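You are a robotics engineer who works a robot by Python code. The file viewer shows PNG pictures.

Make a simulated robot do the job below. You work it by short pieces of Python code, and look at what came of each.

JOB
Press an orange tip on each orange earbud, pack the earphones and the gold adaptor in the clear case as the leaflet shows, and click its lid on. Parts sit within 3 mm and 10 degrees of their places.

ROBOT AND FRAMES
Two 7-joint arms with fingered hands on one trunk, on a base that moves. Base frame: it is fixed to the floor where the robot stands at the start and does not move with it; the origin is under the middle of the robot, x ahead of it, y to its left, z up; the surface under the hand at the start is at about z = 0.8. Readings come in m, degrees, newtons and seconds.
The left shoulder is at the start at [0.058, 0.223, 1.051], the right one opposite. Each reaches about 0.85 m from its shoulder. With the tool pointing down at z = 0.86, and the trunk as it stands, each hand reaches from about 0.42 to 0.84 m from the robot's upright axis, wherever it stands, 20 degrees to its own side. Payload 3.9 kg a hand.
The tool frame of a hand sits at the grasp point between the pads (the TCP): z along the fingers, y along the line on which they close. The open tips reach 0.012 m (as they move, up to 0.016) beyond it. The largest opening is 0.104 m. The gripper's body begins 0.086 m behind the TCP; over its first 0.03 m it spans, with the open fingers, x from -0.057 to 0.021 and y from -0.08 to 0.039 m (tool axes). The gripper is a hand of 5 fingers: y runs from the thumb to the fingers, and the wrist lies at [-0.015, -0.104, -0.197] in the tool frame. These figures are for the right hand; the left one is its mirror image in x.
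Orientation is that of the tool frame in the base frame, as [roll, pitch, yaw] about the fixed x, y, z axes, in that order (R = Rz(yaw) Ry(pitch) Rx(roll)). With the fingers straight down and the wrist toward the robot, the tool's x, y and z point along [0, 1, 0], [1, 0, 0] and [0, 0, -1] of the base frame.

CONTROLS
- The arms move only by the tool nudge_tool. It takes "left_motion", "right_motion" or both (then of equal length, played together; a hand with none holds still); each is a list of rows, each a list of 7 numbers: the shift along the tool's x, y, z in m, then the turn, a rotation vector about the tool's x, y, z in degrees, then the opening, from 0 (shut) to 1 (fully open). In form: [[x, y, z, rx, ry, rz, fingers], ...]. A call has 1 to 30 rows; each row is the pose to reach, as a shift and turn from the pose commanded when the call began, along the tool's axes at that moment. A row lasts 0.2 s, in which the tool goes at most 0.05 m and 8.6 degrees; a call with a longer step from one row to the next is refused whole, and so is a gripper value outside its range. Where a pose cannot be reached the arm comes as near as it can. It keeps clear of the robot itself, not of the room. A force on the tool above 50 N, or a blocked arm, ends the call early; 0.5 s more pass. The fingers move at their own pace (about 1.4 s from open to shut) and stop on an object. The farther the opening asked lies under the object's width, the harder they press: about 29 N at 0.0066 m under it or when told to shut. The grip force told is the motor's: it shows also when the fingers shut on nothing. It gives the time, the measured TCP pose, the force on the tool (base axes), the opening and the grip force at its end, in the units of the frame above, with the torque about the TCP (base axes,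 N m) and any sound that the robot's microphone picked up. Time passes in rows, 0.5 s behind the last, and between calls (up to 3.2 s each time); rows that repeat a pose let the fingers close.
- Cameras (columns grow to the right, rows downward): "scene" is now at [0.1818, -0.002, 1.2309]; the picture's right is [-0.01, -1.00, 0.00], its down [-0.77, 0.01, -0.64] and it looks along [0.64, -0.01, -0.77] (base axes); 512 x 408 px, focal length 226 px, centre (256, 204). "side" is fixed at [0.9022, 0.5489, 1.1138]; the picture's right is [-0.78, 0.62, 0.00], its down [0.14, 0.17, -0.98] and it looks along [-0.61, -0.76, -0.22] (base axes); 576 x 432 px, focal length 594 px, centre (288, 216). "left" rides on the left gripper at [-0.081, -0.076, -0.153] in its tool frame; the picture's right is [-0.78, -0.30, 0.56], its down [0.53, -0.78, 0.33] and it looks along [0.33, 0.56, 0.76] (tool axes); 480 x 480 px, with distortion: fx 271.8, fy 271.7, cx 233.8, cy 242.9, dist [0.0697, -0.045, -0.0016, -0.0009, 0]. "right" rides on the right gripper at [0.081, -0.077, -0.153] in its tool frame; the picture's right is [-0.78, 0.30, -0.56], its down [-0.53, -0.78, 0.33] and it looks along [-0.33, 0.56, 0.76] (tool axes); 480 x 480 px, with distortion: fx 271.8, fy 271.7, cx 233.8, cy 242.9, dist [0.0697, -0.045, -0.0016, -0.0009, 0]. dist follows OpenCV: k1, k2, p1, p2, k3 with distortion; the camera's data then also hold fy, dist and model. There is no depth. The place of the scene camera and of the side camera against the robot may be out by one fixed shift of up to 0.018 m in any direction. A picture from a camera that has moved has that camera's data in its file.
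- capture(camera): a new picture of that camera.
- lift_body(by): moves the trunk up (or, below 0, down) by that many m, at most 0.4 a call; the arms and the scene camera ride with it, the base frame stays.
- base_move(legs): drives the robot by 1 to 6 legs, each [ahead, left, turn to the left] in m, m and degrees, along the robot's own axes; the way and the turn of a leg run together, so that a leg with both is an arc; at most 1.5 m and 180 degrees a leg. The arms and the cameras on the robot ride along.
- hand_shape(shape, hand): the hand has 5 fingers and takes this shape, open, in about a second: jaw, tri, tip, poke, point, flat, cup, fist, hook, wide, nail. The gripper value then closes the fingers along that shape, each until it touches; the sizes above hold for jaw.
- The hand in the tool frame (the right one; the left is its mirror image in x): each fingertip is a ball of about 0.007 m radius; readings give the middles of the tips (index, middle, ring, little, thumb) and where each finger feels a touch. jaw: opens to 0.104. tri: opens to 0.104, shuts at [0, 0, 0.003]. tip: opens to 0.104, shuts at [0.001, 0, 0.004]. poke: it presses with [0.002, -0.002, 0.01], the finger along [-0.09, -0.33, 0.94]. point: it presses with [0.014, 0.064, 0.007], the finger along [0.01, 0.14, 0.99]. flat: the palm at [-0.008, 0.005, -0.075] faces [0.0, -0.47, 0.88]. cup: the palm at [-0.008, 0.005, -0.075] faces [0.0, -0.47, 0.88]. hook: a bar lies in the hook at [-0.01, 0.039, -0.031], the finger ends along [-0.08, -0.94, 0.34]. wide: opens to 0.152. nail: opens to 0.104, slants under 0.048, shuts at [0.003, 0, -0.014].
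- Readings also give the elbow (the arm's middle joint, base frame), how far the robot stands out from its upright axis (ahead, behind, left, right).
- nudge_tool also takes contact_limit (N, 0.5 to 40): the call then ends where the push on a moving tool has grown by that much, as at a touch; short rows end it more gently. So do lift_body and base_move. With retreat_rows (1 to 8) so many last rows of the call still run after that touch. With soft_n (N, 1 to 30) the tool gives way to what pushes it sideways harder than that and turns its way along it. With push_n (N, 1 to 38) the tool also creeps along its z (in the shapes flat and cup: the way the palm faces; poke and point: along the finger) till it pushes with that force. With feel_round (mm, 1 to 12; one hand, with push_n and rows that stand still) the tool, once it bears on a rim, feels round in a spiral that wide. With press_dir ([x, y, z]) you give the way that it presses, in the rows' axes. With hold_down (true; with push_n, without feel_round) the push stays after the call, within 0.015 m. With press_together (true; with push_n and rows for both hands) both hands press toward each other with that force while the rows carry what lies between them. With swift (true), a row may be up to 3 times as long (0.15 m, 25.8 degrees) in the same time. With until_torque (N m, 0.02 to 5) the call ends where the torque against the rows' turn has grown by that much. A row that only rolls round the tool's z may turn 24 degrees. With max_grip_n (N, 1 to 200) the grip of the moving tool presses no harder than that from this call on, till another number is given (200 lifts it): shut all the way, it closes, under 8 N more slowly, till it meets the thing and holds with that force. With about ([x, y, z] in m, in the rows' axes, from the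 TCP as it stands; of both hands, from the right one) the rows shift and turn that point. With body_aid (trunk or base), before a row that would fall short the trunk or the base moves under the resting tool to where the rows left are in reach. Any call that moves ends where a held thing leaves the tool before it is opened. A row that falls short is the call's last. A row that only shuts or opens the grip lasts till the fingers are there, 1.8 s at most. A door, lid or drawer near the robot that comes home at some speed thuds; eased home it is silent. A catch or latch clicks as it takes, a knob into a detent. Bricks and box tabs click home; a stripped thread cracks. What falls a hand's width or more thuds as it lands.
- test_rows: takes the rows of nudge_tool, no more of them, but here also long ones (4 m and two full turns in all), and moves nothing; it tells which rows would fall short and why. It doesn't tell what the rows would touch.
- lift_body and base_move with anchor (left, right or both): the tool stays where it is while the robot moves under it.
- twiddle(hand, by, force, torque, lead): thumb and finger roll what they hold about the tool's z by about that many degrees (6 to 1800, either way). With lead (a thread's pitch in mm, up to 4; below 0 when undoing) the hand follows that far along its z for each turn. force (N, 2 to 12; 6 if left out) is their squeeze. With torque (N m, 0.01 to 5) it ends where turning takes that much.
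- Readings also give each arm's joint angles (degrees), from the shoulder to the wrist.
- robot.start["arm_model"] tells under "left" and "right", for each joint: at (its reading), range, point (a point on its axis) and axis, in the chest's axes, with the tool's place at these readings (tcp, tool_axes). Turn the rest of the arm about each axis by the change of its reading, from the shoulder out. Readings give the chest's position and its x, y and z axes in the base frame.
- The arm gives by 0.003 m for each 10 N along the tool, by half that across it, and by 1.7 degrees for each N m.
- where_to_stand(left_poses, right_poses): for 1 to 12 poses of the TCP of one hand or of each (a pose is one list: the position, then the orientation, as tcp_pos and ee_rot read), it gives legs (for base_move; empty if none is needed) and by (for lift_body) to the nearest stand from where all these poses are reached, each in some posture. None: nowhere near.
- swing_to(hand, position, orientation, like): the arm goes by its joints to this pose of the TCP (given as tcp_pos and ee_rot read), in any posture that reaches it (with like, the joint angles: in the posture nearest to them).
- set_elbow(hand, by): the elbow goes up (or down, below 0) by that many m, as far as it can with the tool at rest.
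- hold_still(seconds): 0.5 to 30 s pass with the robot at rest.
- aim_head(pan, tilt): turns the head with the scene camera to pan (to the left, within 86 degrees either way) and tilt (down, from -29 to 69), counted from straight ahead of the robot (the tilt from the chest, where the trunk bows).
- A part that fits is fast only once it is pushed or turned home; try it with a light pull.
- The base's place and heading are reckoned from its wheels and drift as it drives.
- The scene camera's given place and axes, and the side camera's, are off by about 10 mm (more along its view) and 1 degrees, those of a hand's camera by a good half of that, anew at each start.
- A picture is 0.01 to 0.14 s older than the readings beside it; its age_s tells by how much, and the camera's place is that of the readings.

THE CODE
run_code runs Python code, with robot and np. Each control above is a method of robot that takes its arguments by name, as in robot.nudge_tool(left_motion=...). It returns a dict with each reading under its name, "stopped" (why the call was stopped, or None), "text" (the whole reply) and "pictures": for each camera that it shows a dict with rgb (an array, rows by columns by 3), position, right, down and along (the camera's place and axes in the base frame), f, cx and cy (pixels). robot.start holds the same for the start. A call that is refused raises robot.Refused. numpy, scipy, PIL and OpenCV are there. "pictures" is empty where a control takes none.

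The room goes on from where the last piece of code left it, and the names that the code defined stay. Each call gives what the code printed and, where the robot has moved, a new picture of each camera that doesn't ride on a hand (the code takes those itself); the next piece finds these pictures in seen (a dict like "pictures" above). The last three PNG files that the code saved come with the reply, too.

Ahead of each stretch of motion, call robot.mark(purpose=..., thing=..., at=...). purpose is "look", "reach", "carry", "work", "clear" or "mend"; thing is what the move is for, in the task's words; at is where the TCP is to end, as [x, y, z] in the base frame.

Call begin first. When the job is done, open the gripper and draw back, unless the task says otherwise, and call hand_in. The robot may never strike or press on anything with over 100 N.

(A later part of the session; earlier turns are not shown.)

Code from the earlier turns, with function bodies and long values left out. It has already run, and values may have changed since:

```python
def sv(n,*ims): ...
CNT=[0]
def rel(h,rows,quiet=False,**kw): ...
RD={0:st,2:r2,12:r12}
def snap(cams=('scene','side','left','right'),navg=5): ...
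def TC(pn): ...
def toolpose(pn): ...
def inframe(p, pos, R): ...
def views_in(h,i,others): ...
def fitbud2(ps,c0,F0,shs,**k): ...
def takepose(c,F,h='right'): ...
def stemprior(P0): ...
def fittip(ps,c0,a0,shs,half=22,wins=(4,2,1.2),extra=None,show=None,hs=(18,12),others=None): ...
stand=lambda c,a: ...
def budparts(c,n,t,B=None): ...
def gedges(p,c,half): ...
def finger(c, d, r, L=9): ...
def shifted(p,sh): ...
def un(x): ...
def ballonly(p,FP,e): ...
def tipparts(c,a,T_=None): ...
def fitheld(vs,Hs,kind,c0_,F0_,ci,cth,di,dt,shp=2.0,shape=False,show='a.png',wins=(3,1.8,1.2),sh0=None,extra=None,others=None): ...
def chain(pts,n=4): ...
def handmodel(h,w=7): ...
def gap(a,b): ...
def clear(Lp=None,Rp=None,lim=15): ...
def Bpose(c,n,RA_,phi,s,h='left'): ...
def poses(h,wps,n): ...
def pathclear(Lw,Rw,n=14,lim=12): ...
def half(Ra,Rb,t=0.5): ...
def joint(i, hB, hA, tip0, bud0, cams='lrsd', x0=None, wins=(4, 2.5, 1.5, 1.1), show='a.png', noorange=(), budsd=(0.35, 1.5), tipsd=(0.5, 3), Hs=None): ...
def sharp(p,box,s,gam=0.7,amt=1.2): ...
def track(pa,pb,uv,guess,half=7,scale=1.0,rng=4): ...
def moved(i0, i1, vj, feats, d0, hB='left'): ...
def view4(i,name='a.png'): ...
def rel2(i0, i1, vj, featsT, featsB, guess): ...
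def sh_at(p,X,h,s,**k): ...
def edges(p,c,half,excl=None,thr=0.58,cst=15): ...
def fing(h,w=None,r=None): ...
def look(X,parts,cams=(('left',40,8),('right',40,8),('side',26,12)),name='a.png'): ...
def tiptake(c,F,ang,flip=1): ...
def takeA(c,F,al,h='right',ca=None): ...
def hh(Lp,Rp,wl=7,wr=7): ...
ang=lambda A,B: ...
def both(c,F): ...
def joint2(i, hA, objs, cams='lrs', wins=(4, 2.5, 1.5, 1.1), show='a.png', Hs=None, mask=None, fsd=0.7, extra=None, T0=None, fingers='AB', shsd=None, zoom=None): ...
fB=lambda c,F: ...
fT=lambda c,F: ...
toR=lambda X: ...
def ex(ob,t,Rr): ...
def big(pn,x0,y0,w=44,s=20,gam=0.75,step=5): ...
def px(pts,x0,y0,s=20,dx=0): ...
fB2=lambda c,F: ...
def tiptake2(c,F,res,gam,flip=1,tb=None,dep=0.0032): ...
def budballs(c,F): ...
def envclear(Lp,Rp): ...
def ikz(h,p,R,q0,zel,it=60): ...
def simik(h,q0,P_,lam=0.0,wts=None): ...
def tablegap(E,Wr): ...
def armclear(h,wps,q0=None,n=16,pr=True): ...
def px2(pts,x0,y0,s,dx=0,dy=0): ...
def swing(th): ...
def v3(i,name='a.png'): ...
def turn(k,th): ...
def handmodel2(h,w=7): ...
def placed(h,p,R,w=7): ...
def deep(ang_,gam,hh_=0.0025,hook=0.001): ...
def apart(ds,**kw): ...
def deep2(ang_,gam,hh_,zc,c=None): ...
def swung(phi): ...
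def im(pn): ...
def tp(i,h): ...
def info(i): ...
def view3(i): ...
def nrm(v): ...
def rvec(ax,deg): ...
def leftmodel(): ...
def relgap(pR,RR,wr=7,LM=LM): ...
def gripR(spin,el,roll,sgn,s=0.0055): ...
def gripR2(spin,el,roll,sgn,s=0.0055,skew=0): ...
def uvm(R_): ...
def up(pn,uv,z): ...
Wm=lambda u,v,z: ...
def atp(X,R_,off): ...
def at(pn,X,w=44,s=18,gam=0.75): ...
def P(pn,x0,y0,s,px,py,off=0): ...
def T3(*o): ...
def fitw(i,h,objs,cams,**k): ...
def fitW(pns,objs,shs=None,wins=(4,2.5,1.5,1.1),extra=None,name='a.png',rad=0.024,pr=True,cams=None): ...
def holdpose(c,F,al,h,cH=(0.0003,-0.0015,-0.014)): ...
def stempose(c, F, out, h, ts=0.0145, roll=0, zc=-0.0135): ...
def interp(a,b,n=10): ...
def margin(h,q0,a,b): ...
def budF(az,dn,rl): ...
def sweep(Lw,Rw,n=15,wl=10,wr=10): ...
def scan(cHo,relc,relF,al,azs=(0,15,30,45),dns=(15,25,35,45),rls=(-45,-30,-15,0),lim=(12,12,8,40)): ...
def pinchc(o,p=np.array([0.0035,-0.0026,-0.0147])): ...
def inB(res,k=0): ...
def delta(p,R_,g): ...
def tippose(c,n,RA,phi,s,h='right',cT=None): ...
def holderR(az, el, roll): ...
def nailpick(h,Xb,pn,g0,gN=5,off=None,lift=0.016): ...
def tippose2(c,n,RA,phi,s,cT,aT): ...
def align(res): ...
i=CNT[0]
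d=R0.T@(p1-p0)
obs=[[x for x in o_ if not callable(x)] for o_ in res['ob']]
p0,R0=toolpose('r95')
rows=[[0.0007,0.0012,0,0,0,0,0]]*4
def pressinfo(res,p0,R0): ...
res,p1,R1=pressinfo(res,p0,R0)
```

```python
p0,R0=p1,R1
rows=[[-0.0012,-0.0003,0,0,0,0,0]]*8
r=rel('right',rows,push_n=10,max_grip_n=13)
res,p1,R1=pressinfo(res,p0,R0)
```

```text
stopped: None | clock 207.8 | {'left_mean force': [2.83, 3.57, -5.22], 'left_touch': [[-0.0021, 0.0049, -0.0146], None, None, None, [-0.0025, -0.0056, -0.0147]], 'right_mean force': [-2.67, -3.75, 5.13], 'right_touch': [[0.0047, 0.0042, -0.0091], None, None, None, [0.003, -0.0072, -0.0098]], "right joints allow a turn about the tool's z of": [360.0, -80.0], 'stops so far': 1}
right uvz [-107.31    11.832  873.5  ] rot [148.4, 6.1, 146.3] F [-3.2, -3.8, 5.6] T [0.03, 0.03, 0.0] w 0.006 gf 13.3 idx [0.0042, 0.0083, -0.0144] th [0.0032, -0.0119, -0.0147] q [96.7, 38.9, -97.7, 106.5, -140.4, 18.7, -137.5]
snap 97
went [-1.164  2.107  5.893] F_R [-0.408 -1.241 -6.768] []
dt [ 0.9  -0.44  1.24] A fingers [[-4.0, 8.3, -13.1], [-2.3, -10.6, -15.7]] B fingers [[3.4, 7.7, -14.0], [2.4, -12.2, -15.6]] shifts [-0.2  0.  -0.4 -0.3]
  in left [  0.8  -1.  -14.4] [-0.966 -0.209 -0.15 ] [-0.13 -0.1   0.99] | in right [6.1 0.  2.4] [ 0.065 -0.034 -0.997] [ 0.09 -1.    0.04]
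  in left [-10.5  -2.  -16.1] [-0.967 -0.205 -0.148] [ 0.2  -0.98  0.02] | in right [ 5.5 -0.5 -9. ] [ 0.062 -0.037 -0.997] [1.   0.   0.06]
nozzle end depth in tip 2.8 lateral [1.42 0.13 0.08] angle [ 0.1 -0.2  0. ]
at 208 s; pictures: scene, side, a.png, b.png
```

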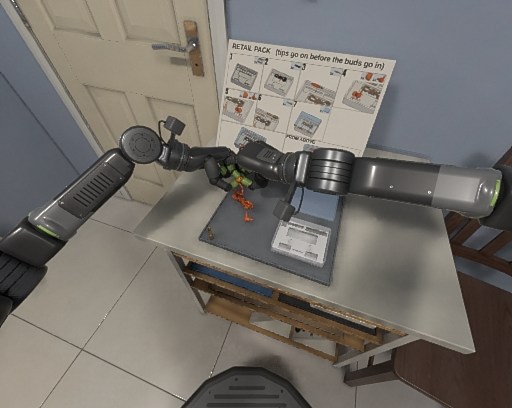

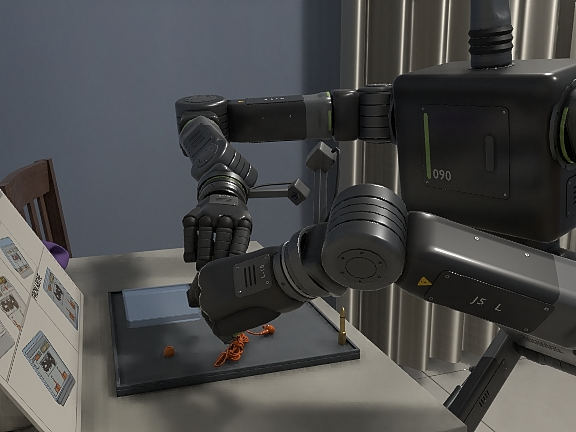

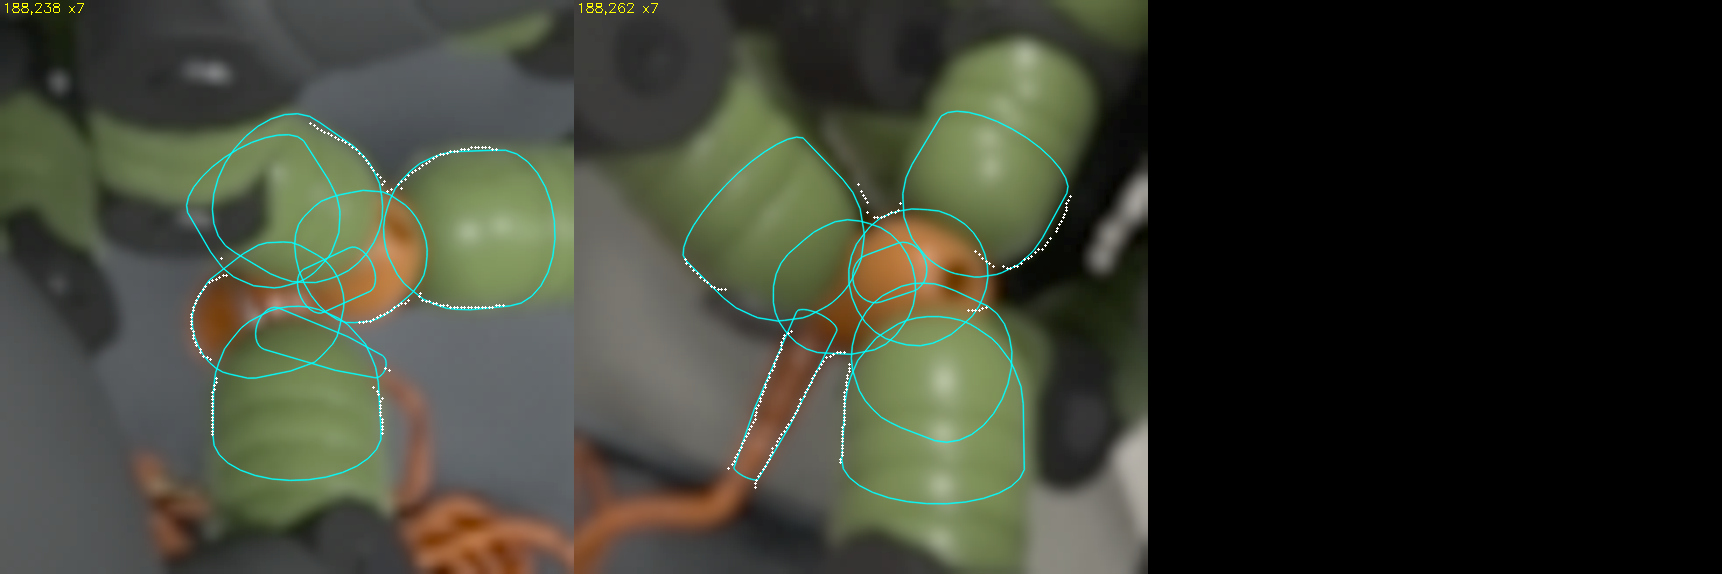

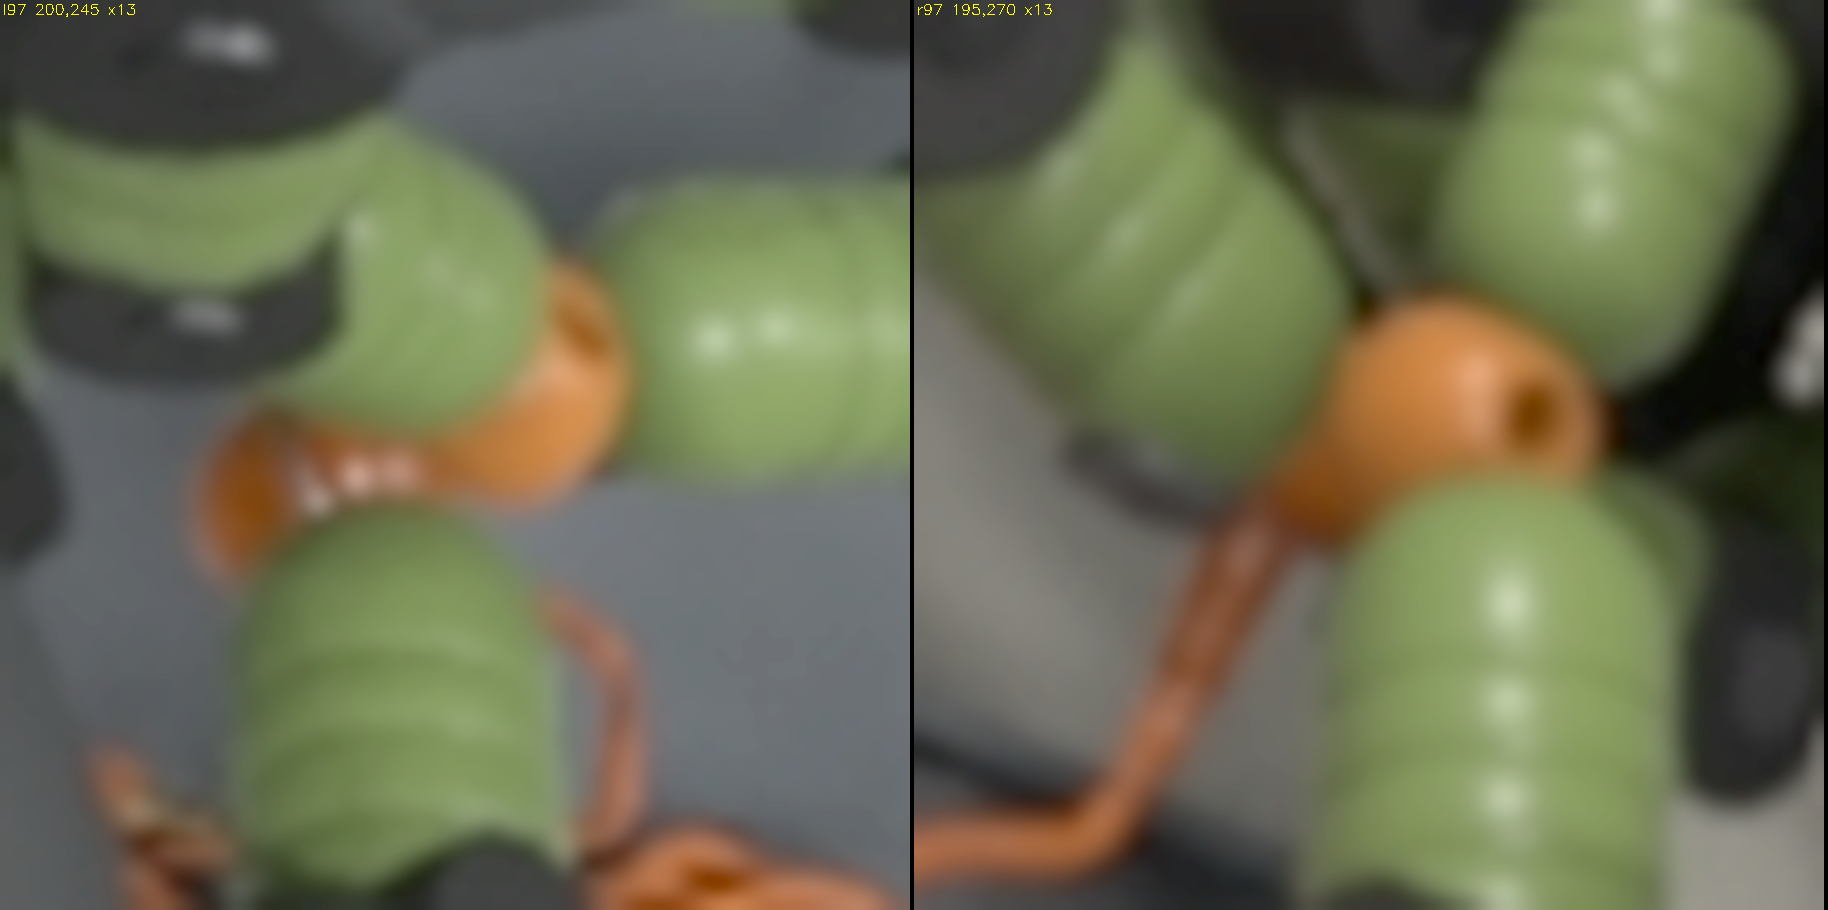

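```python
p0,R0=p1,R1
rows=[[0,-0.0008,0,0,0,0,0]]*7
r=rel('right',rows,push_n=12,max_grip_n=14)
res,p1,R1=pressinfo(res,p0,R0)
```

```text
stopped: None | clock 209.5 | {'left_mean force': [3.47, 3.89, -6.91], 'left_touch': [[-0.0037, 0.0053, -0.0136], None, None, None, [-0.0034, -0.0059, -0.015]], 'right_mean force': [-3.48, -4.05, 6.86], 'right_touch': [[0.0043, 0.0039, -0.0105], None, None, None, [0.0032, -0.0068, -0.0142]], "right joints allow a turn about the tool's z of": [360.0, -80.0], 'heard': 'snap', 'stops so far': 1}
right uvz [-109.372   12.764  867.9  ] rot [148.5, 6.1, 146.5] F [-3.3, -5.2, 6.3] T [0.02, 0.01, 0.07] w 0.0066 gf 14.0 idx [0.0042, 0.0083, -0.0144] th [0.0031, -0.011, -0.0159] q [95.8, 38.4, -97.5, 105.7, -141.1, 18.4, -137.5]
snap 98
went [ 0.643 -1.595  6.3  ] F_R [-0.085 -0.89  -8.647] ['heard: snap']
dt [0.62 0.38 0.9 ] A fingers [[-3.7, 8.3, -13.3], [-2.8, -11.3, -15.3]] B fingers [[3.9, 8.2, -14.7], [2.5, -11.2, -16.0]] shifts [-0.1  0.  -0.2 -0.1]
  in left [  0.9  -0.8 -13.1] [-0.967 -0.202 -0.152] [-0.15 -0.05  0.99] | in right [ 6.2 -0.1 -2.7] [ 0.058 -0.03  -0.998] [ 0.04 -1.    0.03]
  in left [ -6.   -1.1 -13.7] [-0.974 -0.183 -0.135] [ 0.18 -0.98  0.02] | in right [ 5.5 -0.7 -9.6] [ 0.039 -0.049 -0.998] [1.   0.   0.04]
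nozzle end depth in tip 7.4 lateral [1.26 0.6  0.02] angle [ 1.  -1.1  0.1]
at 210 s; pictures: scene, side, a.png, b.png
```

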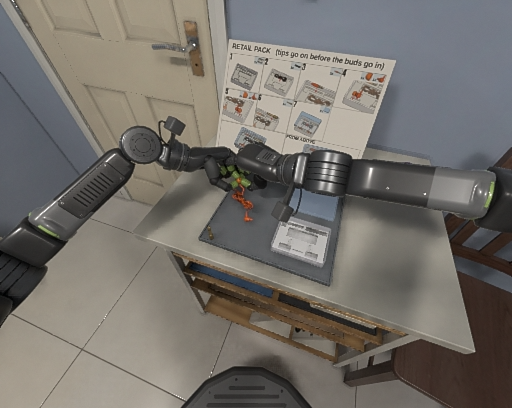

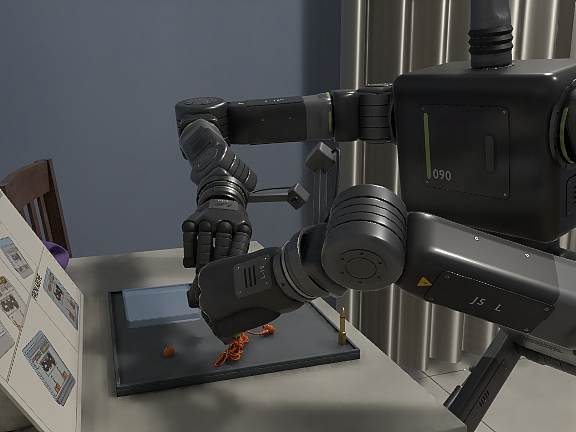

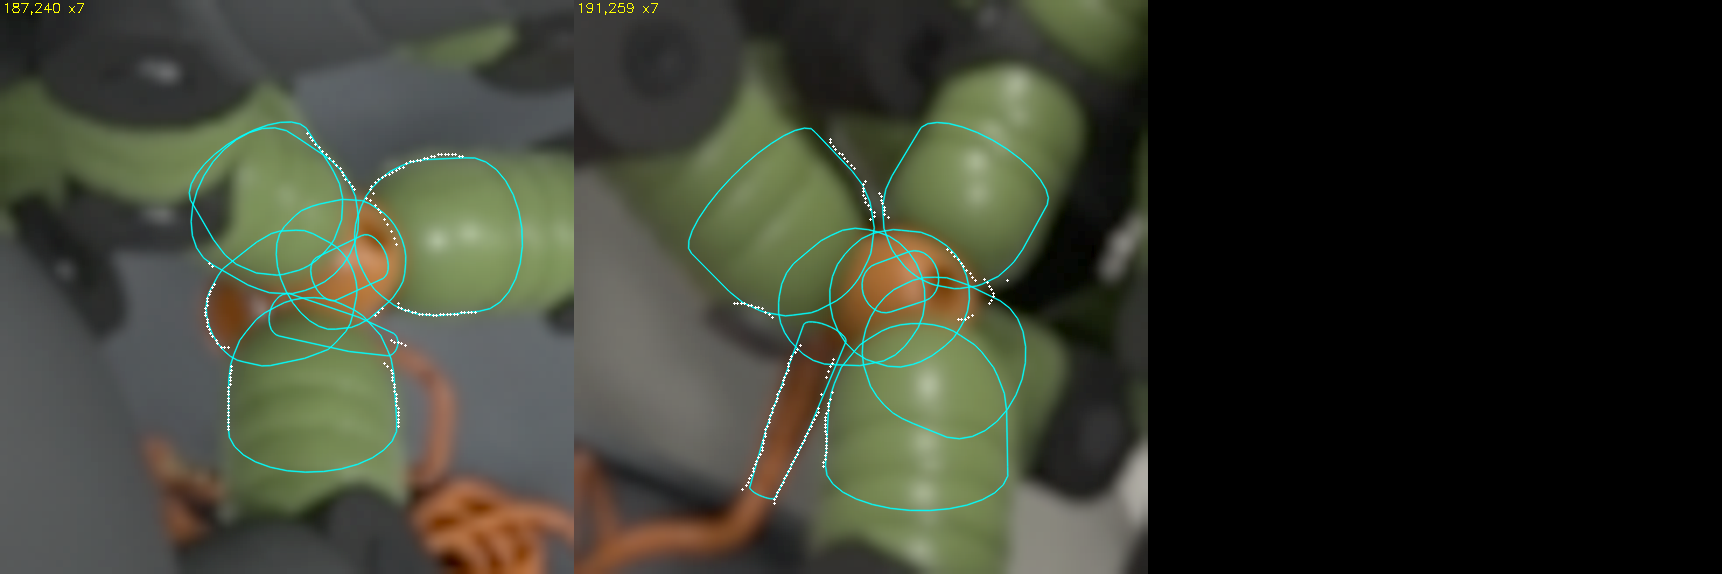

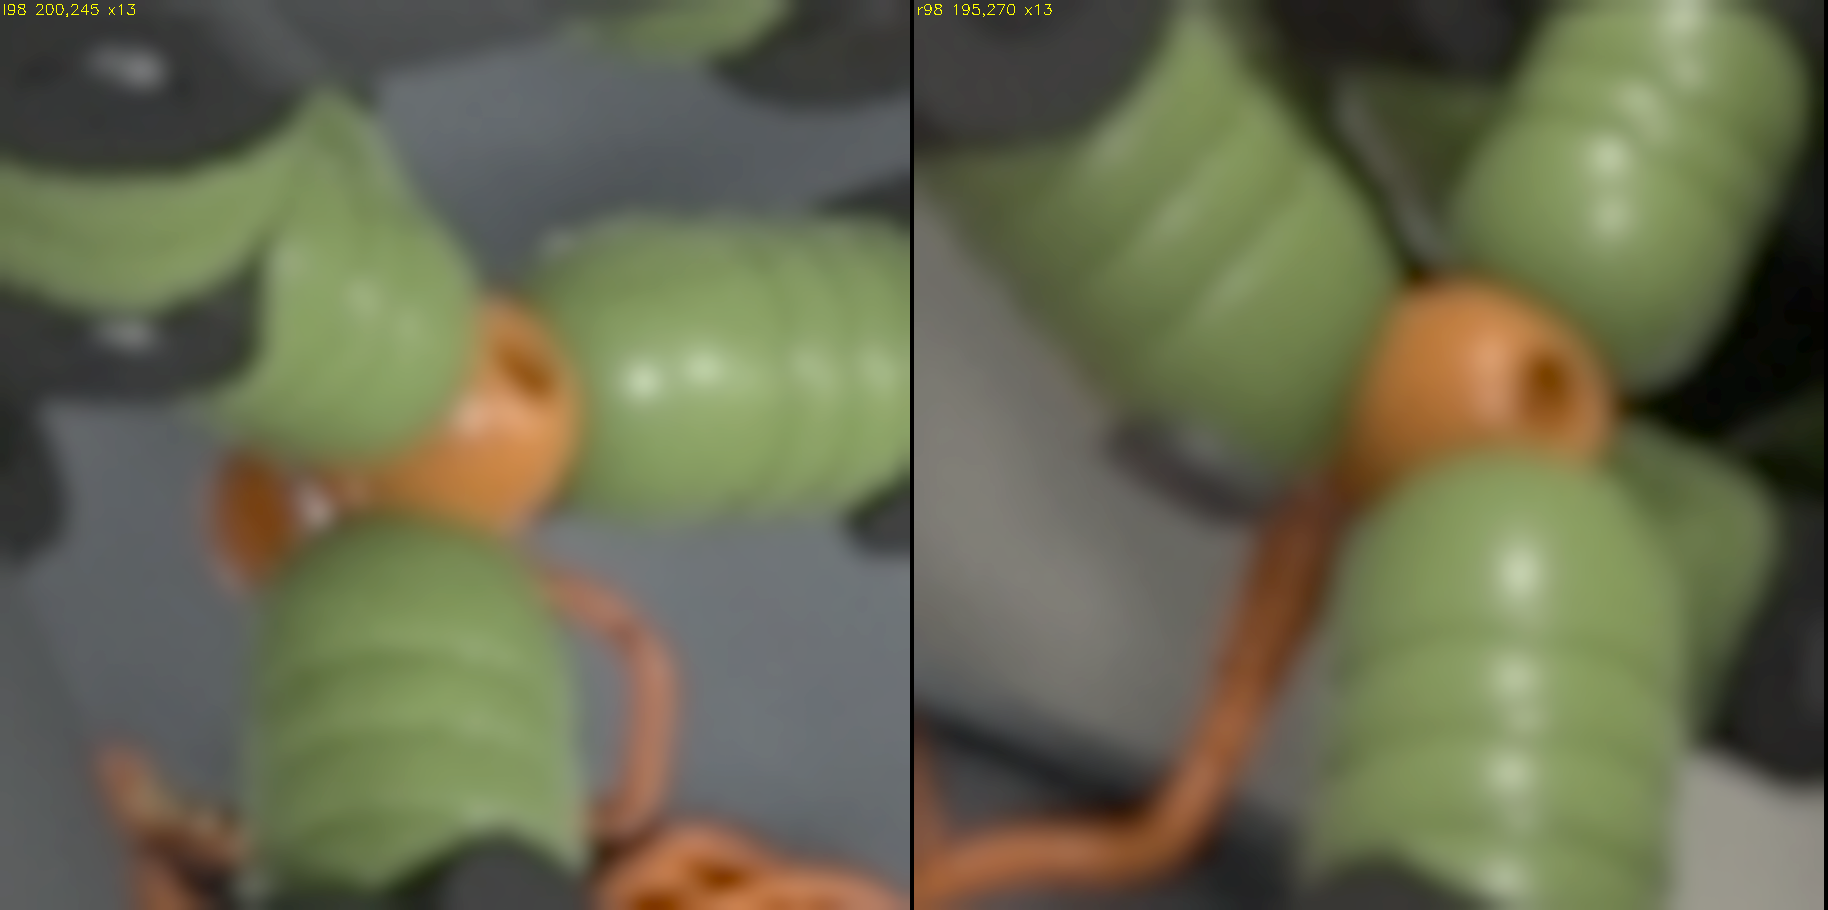

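```python
p0,R0=p1,R1
r=rel('right',[[0,-0.0003,z/1000,0,0,0,0] for z in (-3,-6,-8.5,-8.5,-8.5)],max_grip_n=7)
print('F',R0.T@np.array(r['right_mean force']))
r=rel('left',[[0,0,0,0,0,0,0]]*2,max_grip_n=9)
print('F',R0.T@np.array(r['right_mean force']))
r=rel('right',[[0,0,z/1000,0,0,0,0] for z in (-1.5,-3,-3,-3)])
print('F',R0.T@np.array(r['right_mean force']))
res,p1,R1=pressinfo(res,p0,R0)
```

```text
stopped: None | clock 211.0 | {'left_mean force': [-1.51, 1.33, -2.34], 'left_touch': [[-0.0044, 0.0047, -0.0152], None, None, None, [-0.0039, -0.0069, -0.0153]], 'right_mean force': [0.86, -1.29, 2.46], 'right_touch': [[0.0053, 0.0038, -0.0114], None, None, None, [0.0046, -0.0066, -0.0121]], "right joints allow a turn about the tool's z of": [360.0, -80.0], 'stops so far': 1}
right uvz [-106.42    11.741  872.4  ] rot [148.5, 6.1, 146.2] F [1.9, -2.0, 2.5] T [0.06, 0.0, 0.03] w 0.006 gf 6.8 idx [0.0044, 0.0087, -0.0139] th [0.0033, -0.0115, -0.0152] q [96.6, 39.1, -97.7, 106.7, -140.4, 18.8, -137.6]
F [-1.688  0.692 -2.264]
stopped: None | clock 211.9 | {'left_mean force': [-0.54, 0.85, -2.64], 'left_touch': [[-0.0044, 0.0038, -0.0145], None, None, None, [-0.0041, -0.0066, -0.0148]], 'right_mean force': [0.62, -0.65, 2.39], 'right_touch': [[0.0045, 0.0045, -0.0114], None, None, None, [0.005, -0.0071, -0.0118]], "left joints allow a turn about the tool's z of": [90.0, -140.0], 'stops so far': 1}
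left uvz [-95.273   5.156 862.9  ] rot [180.0, 48.1, 61.2] F [-0.7, 1.2, -2.1] T [-0.05, 0.01, -0.03] w 0.0054 gf 9.7 idx [-0.0039, 0.0077, -0.0134] th [-0.0037, -0.0129, -0.0141] q [65.0, 30.7, -48.2, 88.4, 89.6, -59.2, 25.9]
F [-1.13   1.028 -2.046]
stopped: None | clock 213.1 | {'left_mean force': [-1.15, 0.79, -0.79], 'left_touch': [[-0.0036, 0.0041, -0.0141], None, None, None, [-0.0039, -0.0066, -0.0156]], 'right_mean force': [1.15, -0.1, 0.8], 'right_touch': [[0.004, 0.0039, -0.0115], None, None, None, [0.0045, -0.0062, -0.0119]], "right joints allow a turn about the tool's z of": [360.0, -80.0], 'stops so far': 1}
right uvz [-104.562   12.764  877.   ] rot [148.6, 6.1, 146.3] F [0.6, 0.2, 1.3] T [-0.01, 0.06, 0.01] w 0.0056 gf 3.3 idx [0.0044, 0.0087, -0.0139] th [0.0033, -0.0115, -0.0152] q [96.9, 39.3, -97.8, 107.1, -140.1, 19.0, -137.6]
F [-1.095  0.829 -0.293]
snap 99
went [-0.502 -0.816 -7.439] F_R [-1.094  0.829 -0.297] []
dt [-0.52  0.29  0.86] A fingers [[-4.2, 7.8, -13.4], [-4.1, -12.4, -14.7]] B fingers [[3.5, 8.3, -14.1], [3.0, -11.4, -15.5]] shifts [-0.1  0.1 -0.3 -0.1]
  in left [  0.2  -1.1 -12.3] [-0.954 -0.231 -0.193] [-0.19 -0.03  0.98] | in right [6.4 0.7 0.5] [ 0.096  0.004 -0.995] [ 0.01 -1.   -0.  ]
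  in left [ -9.   -1.7 -13.5] [-0.974 -0.19  -0.12 ] [ 0.19 -0.98  0.02] | in right [ 5.7  0.2 -8.8] [ 0.052 -0.07  -0.996] [ 1.   -0.    0.05]
nozzle end depth in tip 4.9 lateral [1.82 0.91 0.03] angle [ 4.2 -2.5  0.4]
at 213 s; pictures: scene, side, a.png, b.png
```

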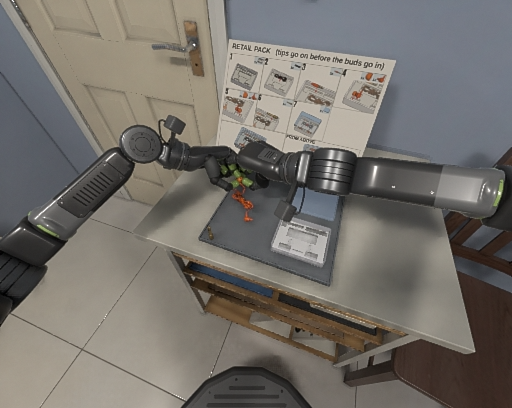

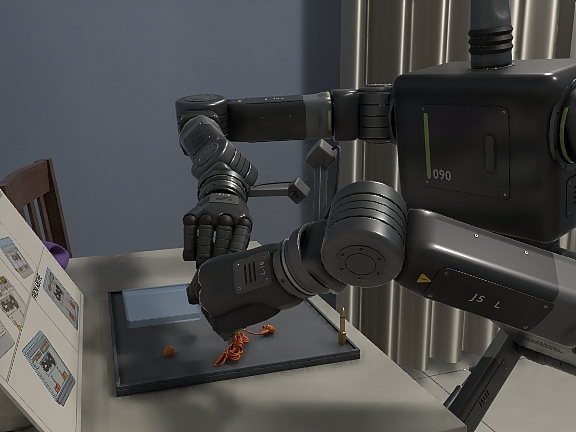

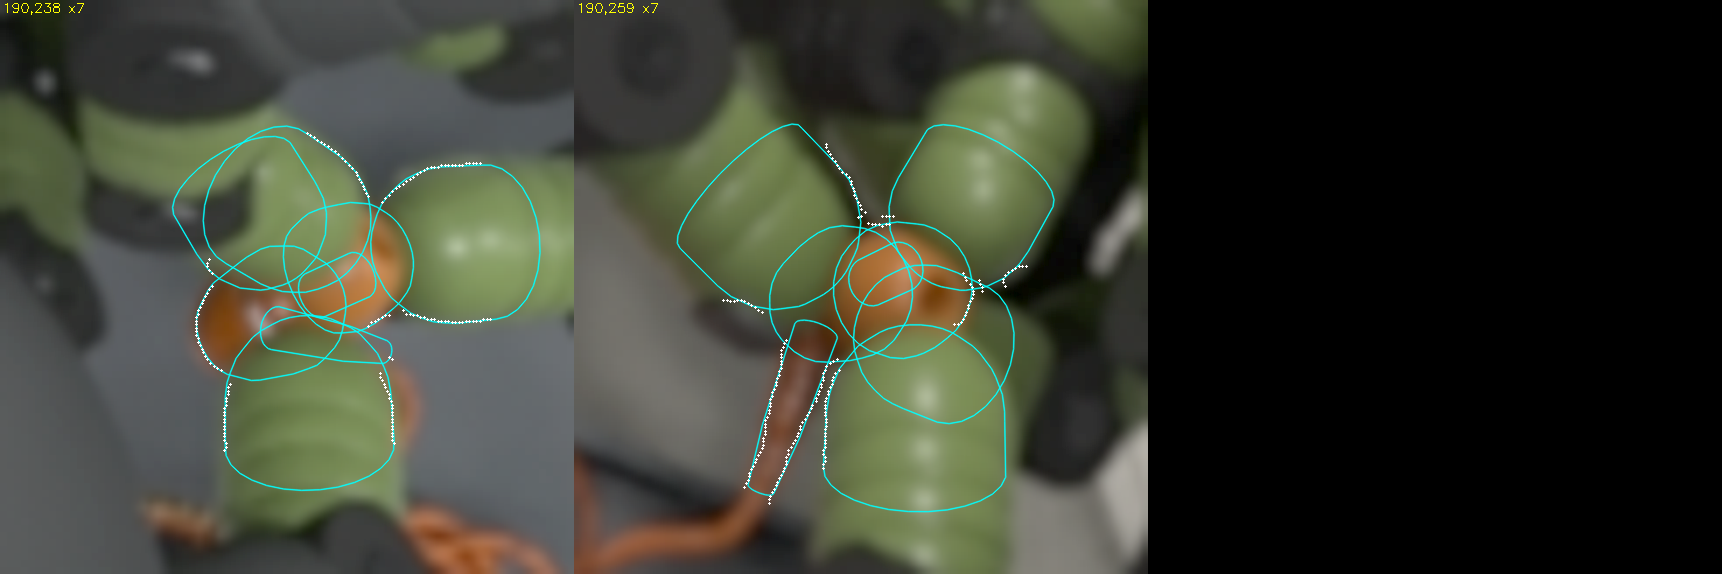

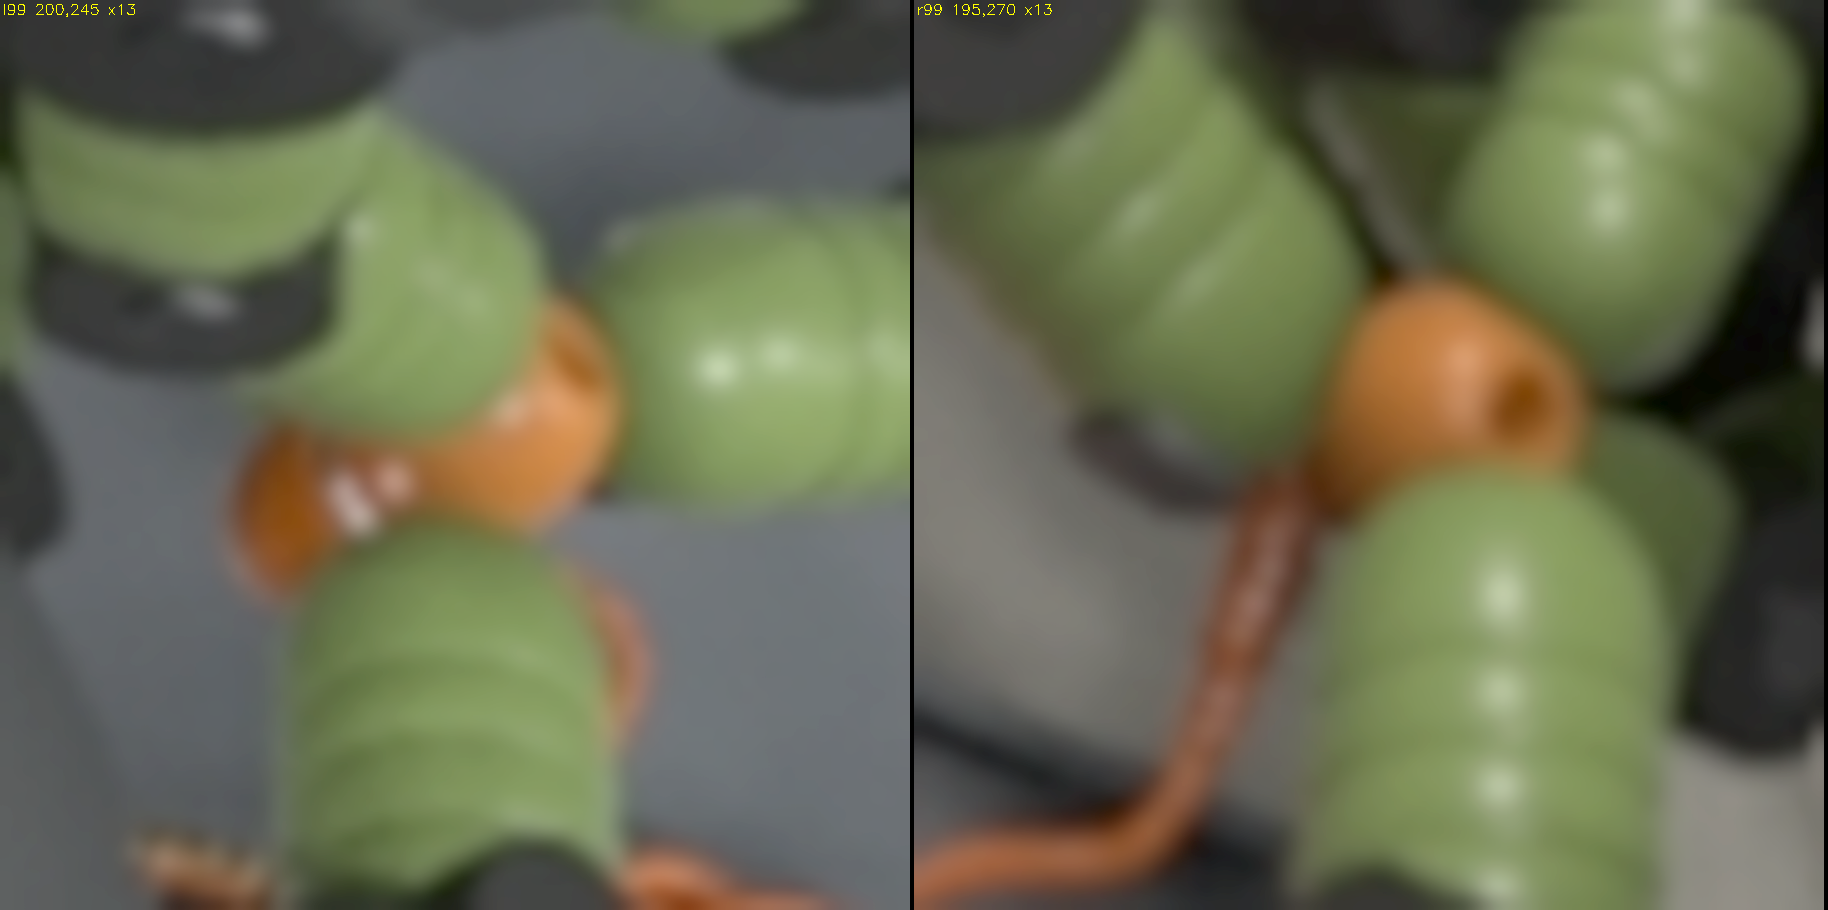

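```python
p0,R0=p1,R1
r=rel('right',[[-0.0007,0.0005,z/1000,0,0,0,0] for z in (-1.5,-3,-3,-3)],max_grip_n=6)
print('F',R0.T@np.array(r['right_mean force']))
res,p1,R1=pressinfo(res,p0,R0)
```

```text
stopped: None | clock 214.1 | {'left_mean force': [-0.12, -0.47, 0.17], 'left_touch': [[-0.0047, 0.0047, -0.0145], None, None, None, [-0.0035, -0.0068, -0.0154]], 'right_mean force': [0.28, -0.16, -0.06], 'right_touch': [[0.0054, 0.0033, -0.0094], None, None, None, [0.0051, -0.0061, -0.0089]], "right joints allow a turn about the tool's z of": [360.0, -80.0], 'stops so far': 1}
right uvz [-102.957   12.195  876.4  ] rot [148.6, 6.1, 146.3] F [1.3, 0.6, -0.6] T [0.03, 0.01, 0.01] w 0.0056 gf 2.9 idx [0.0043, 0.0088, -0.0128] th [0.0033, -0.0115, -0.0152] q [97.4, 39.6, -98.0, 107.2, -139.6, 18.9, -137.8]
F [-0.313 -0.031  0.092]
snap 100
went [-0.859  0.322 -3.017] F_R [-0.313 -0.03   0.093] []
dt [-0.47  0.1   0.96] A fingers [[-4.1, 7.8, -13.3], [-4.9, -12.2, -15.4]] B fingers [[3.4, 8.3, -13.4], [2.9, -11.4, -15.2]] shifts [-0.1  0.1 -0.3 -0.1]
  in left [ -0.2  -1.3 -12.7] [-0.931 -0.238 -0.275] [-0.26 -0.08  0.96] | in right [7.  0.8 2.7] [ 0.103  0.09  -0.991] [ 0.05 -1.   -0.09]
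  in left [-10.   -1.7 -14.4] [-0.977 -0.172 -0.123] [ 0.17 -0.99  0.02] | in right [ 6.   0.7 -7.2] [ 0.033 -0.067 -0.997] [ 1.   -0.    0.03]
nozzle end depth in tip 4.1 lateral [ 2.27  1.66 -0.04] angle [ 8.9 -4.   0.6]
at 214 s; pictures: scene, side, a.png, b.png
```

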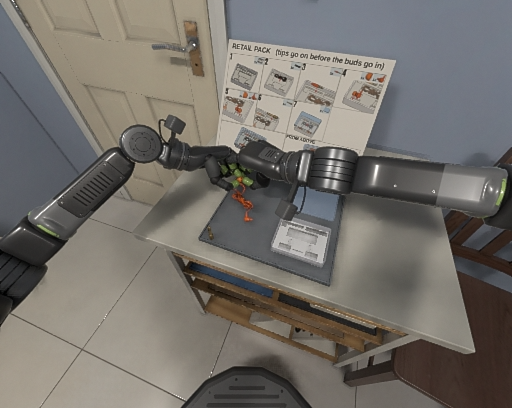

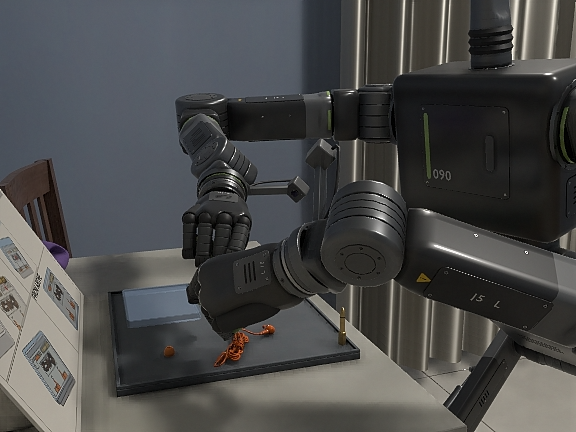

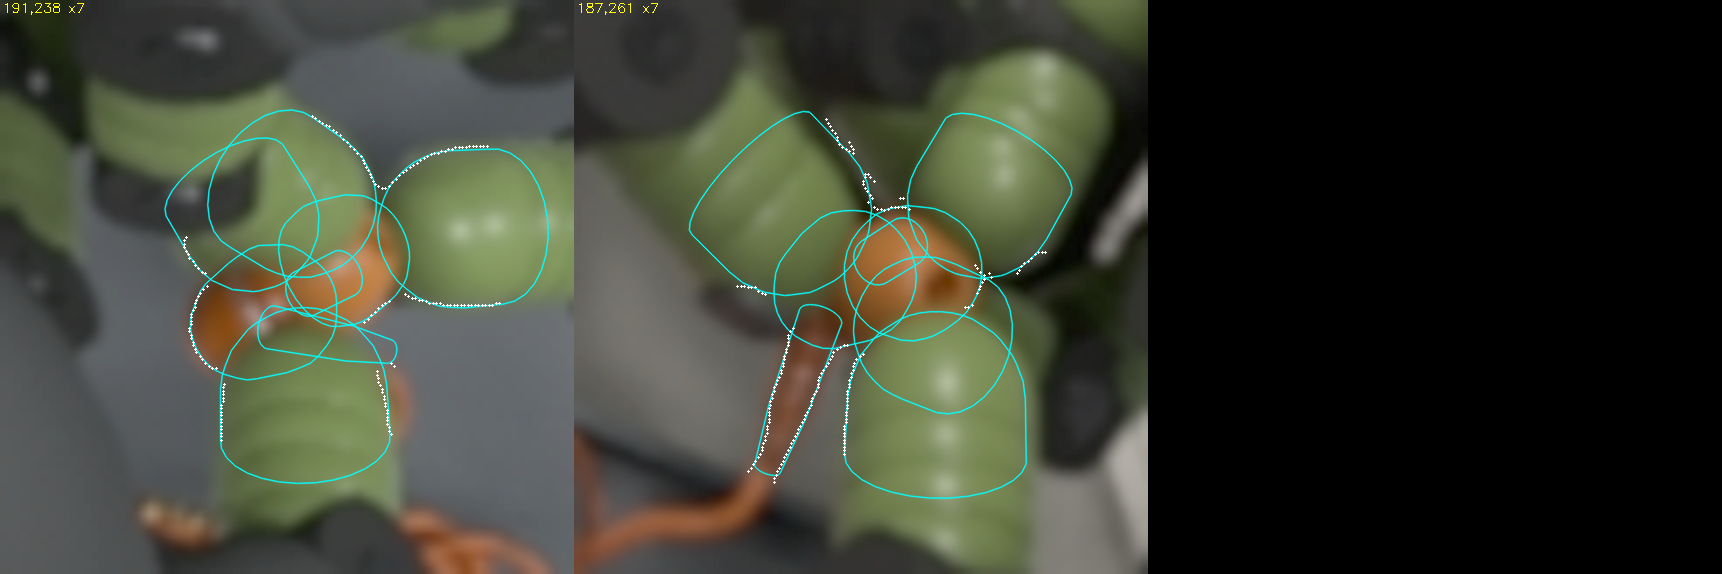

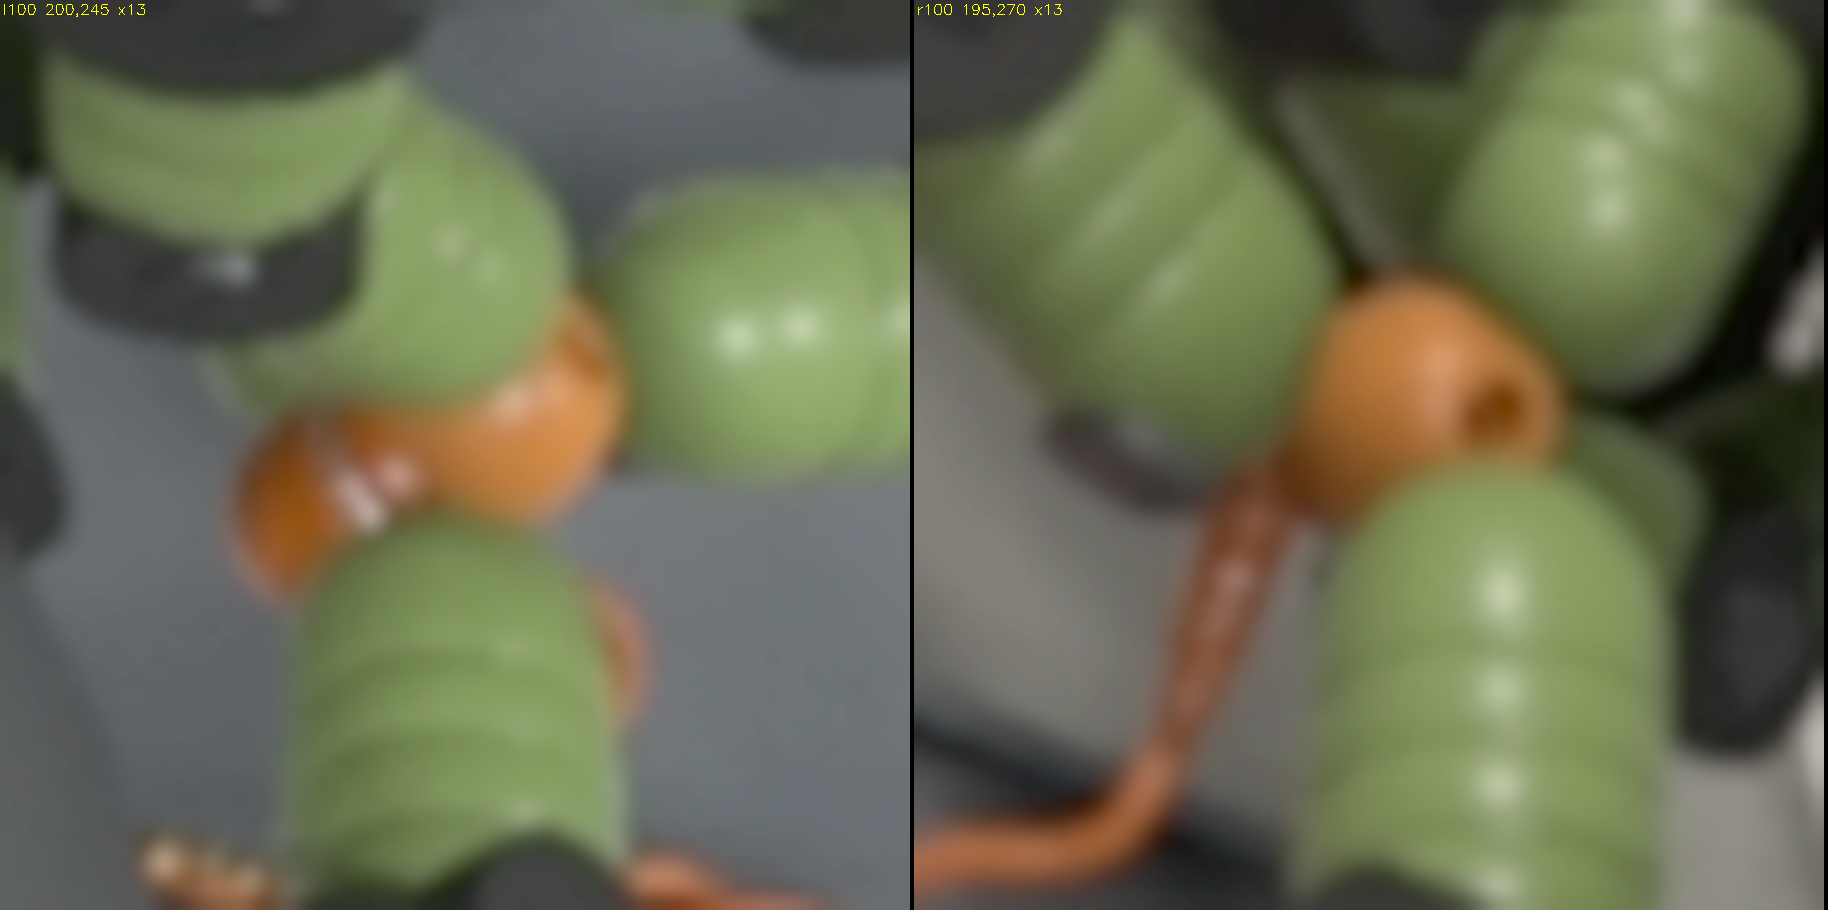

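```python
p0,R0=p1,R1
r=rel('right',[[0,0,z/1000,0,0,0,0] for z in (-1.5,-3,-3,-3)])
print('F',R0.T@np.array(r['right_mean force']))
snap(navg=8); i=CNT[0]
sv('b.png',big('l%d'%i,200,245,70,13,gam=0.7),big('r%d'%i,195,270,70,13,gam=0.7))
```

```text
stopped: None | clock 215.0 | {'left_mean force': [-0.93, 0.35, 0.16], 'left_touch': [[-0.0042, 0.0038, -0.0142], None, None, None, [-0.0037, -0.0071, -0.015]], 'right_mean force': [0.37, -0.22, 0.31], 'right_touch': [[0.0074, 0.004, -0.0071], None, None, None, [0.0048, -0.0066, -0.0081]], "right joints allow a turn about the tool's z of": [360.0, -80.0], 'stops so far': 1}
right uvz [-101.878   11.319  880.9  ] rot [148.6, 6.1, 146.3] F [-0.5, -0.2, 0.4] T [0.02, 0.02, 0.01] w 0.0051 gf 3.3 idx [0.0033, 0.009, -0.0139] th [0.0035, -0.0114, -0.015] q [97.9, 39.8, -98.2, 107.5, -139.2, 18.9, -137.8]
F [-0.461  0.155 -0.211]
snap 101
at 215 s; pictures: scene, side, b.png
```

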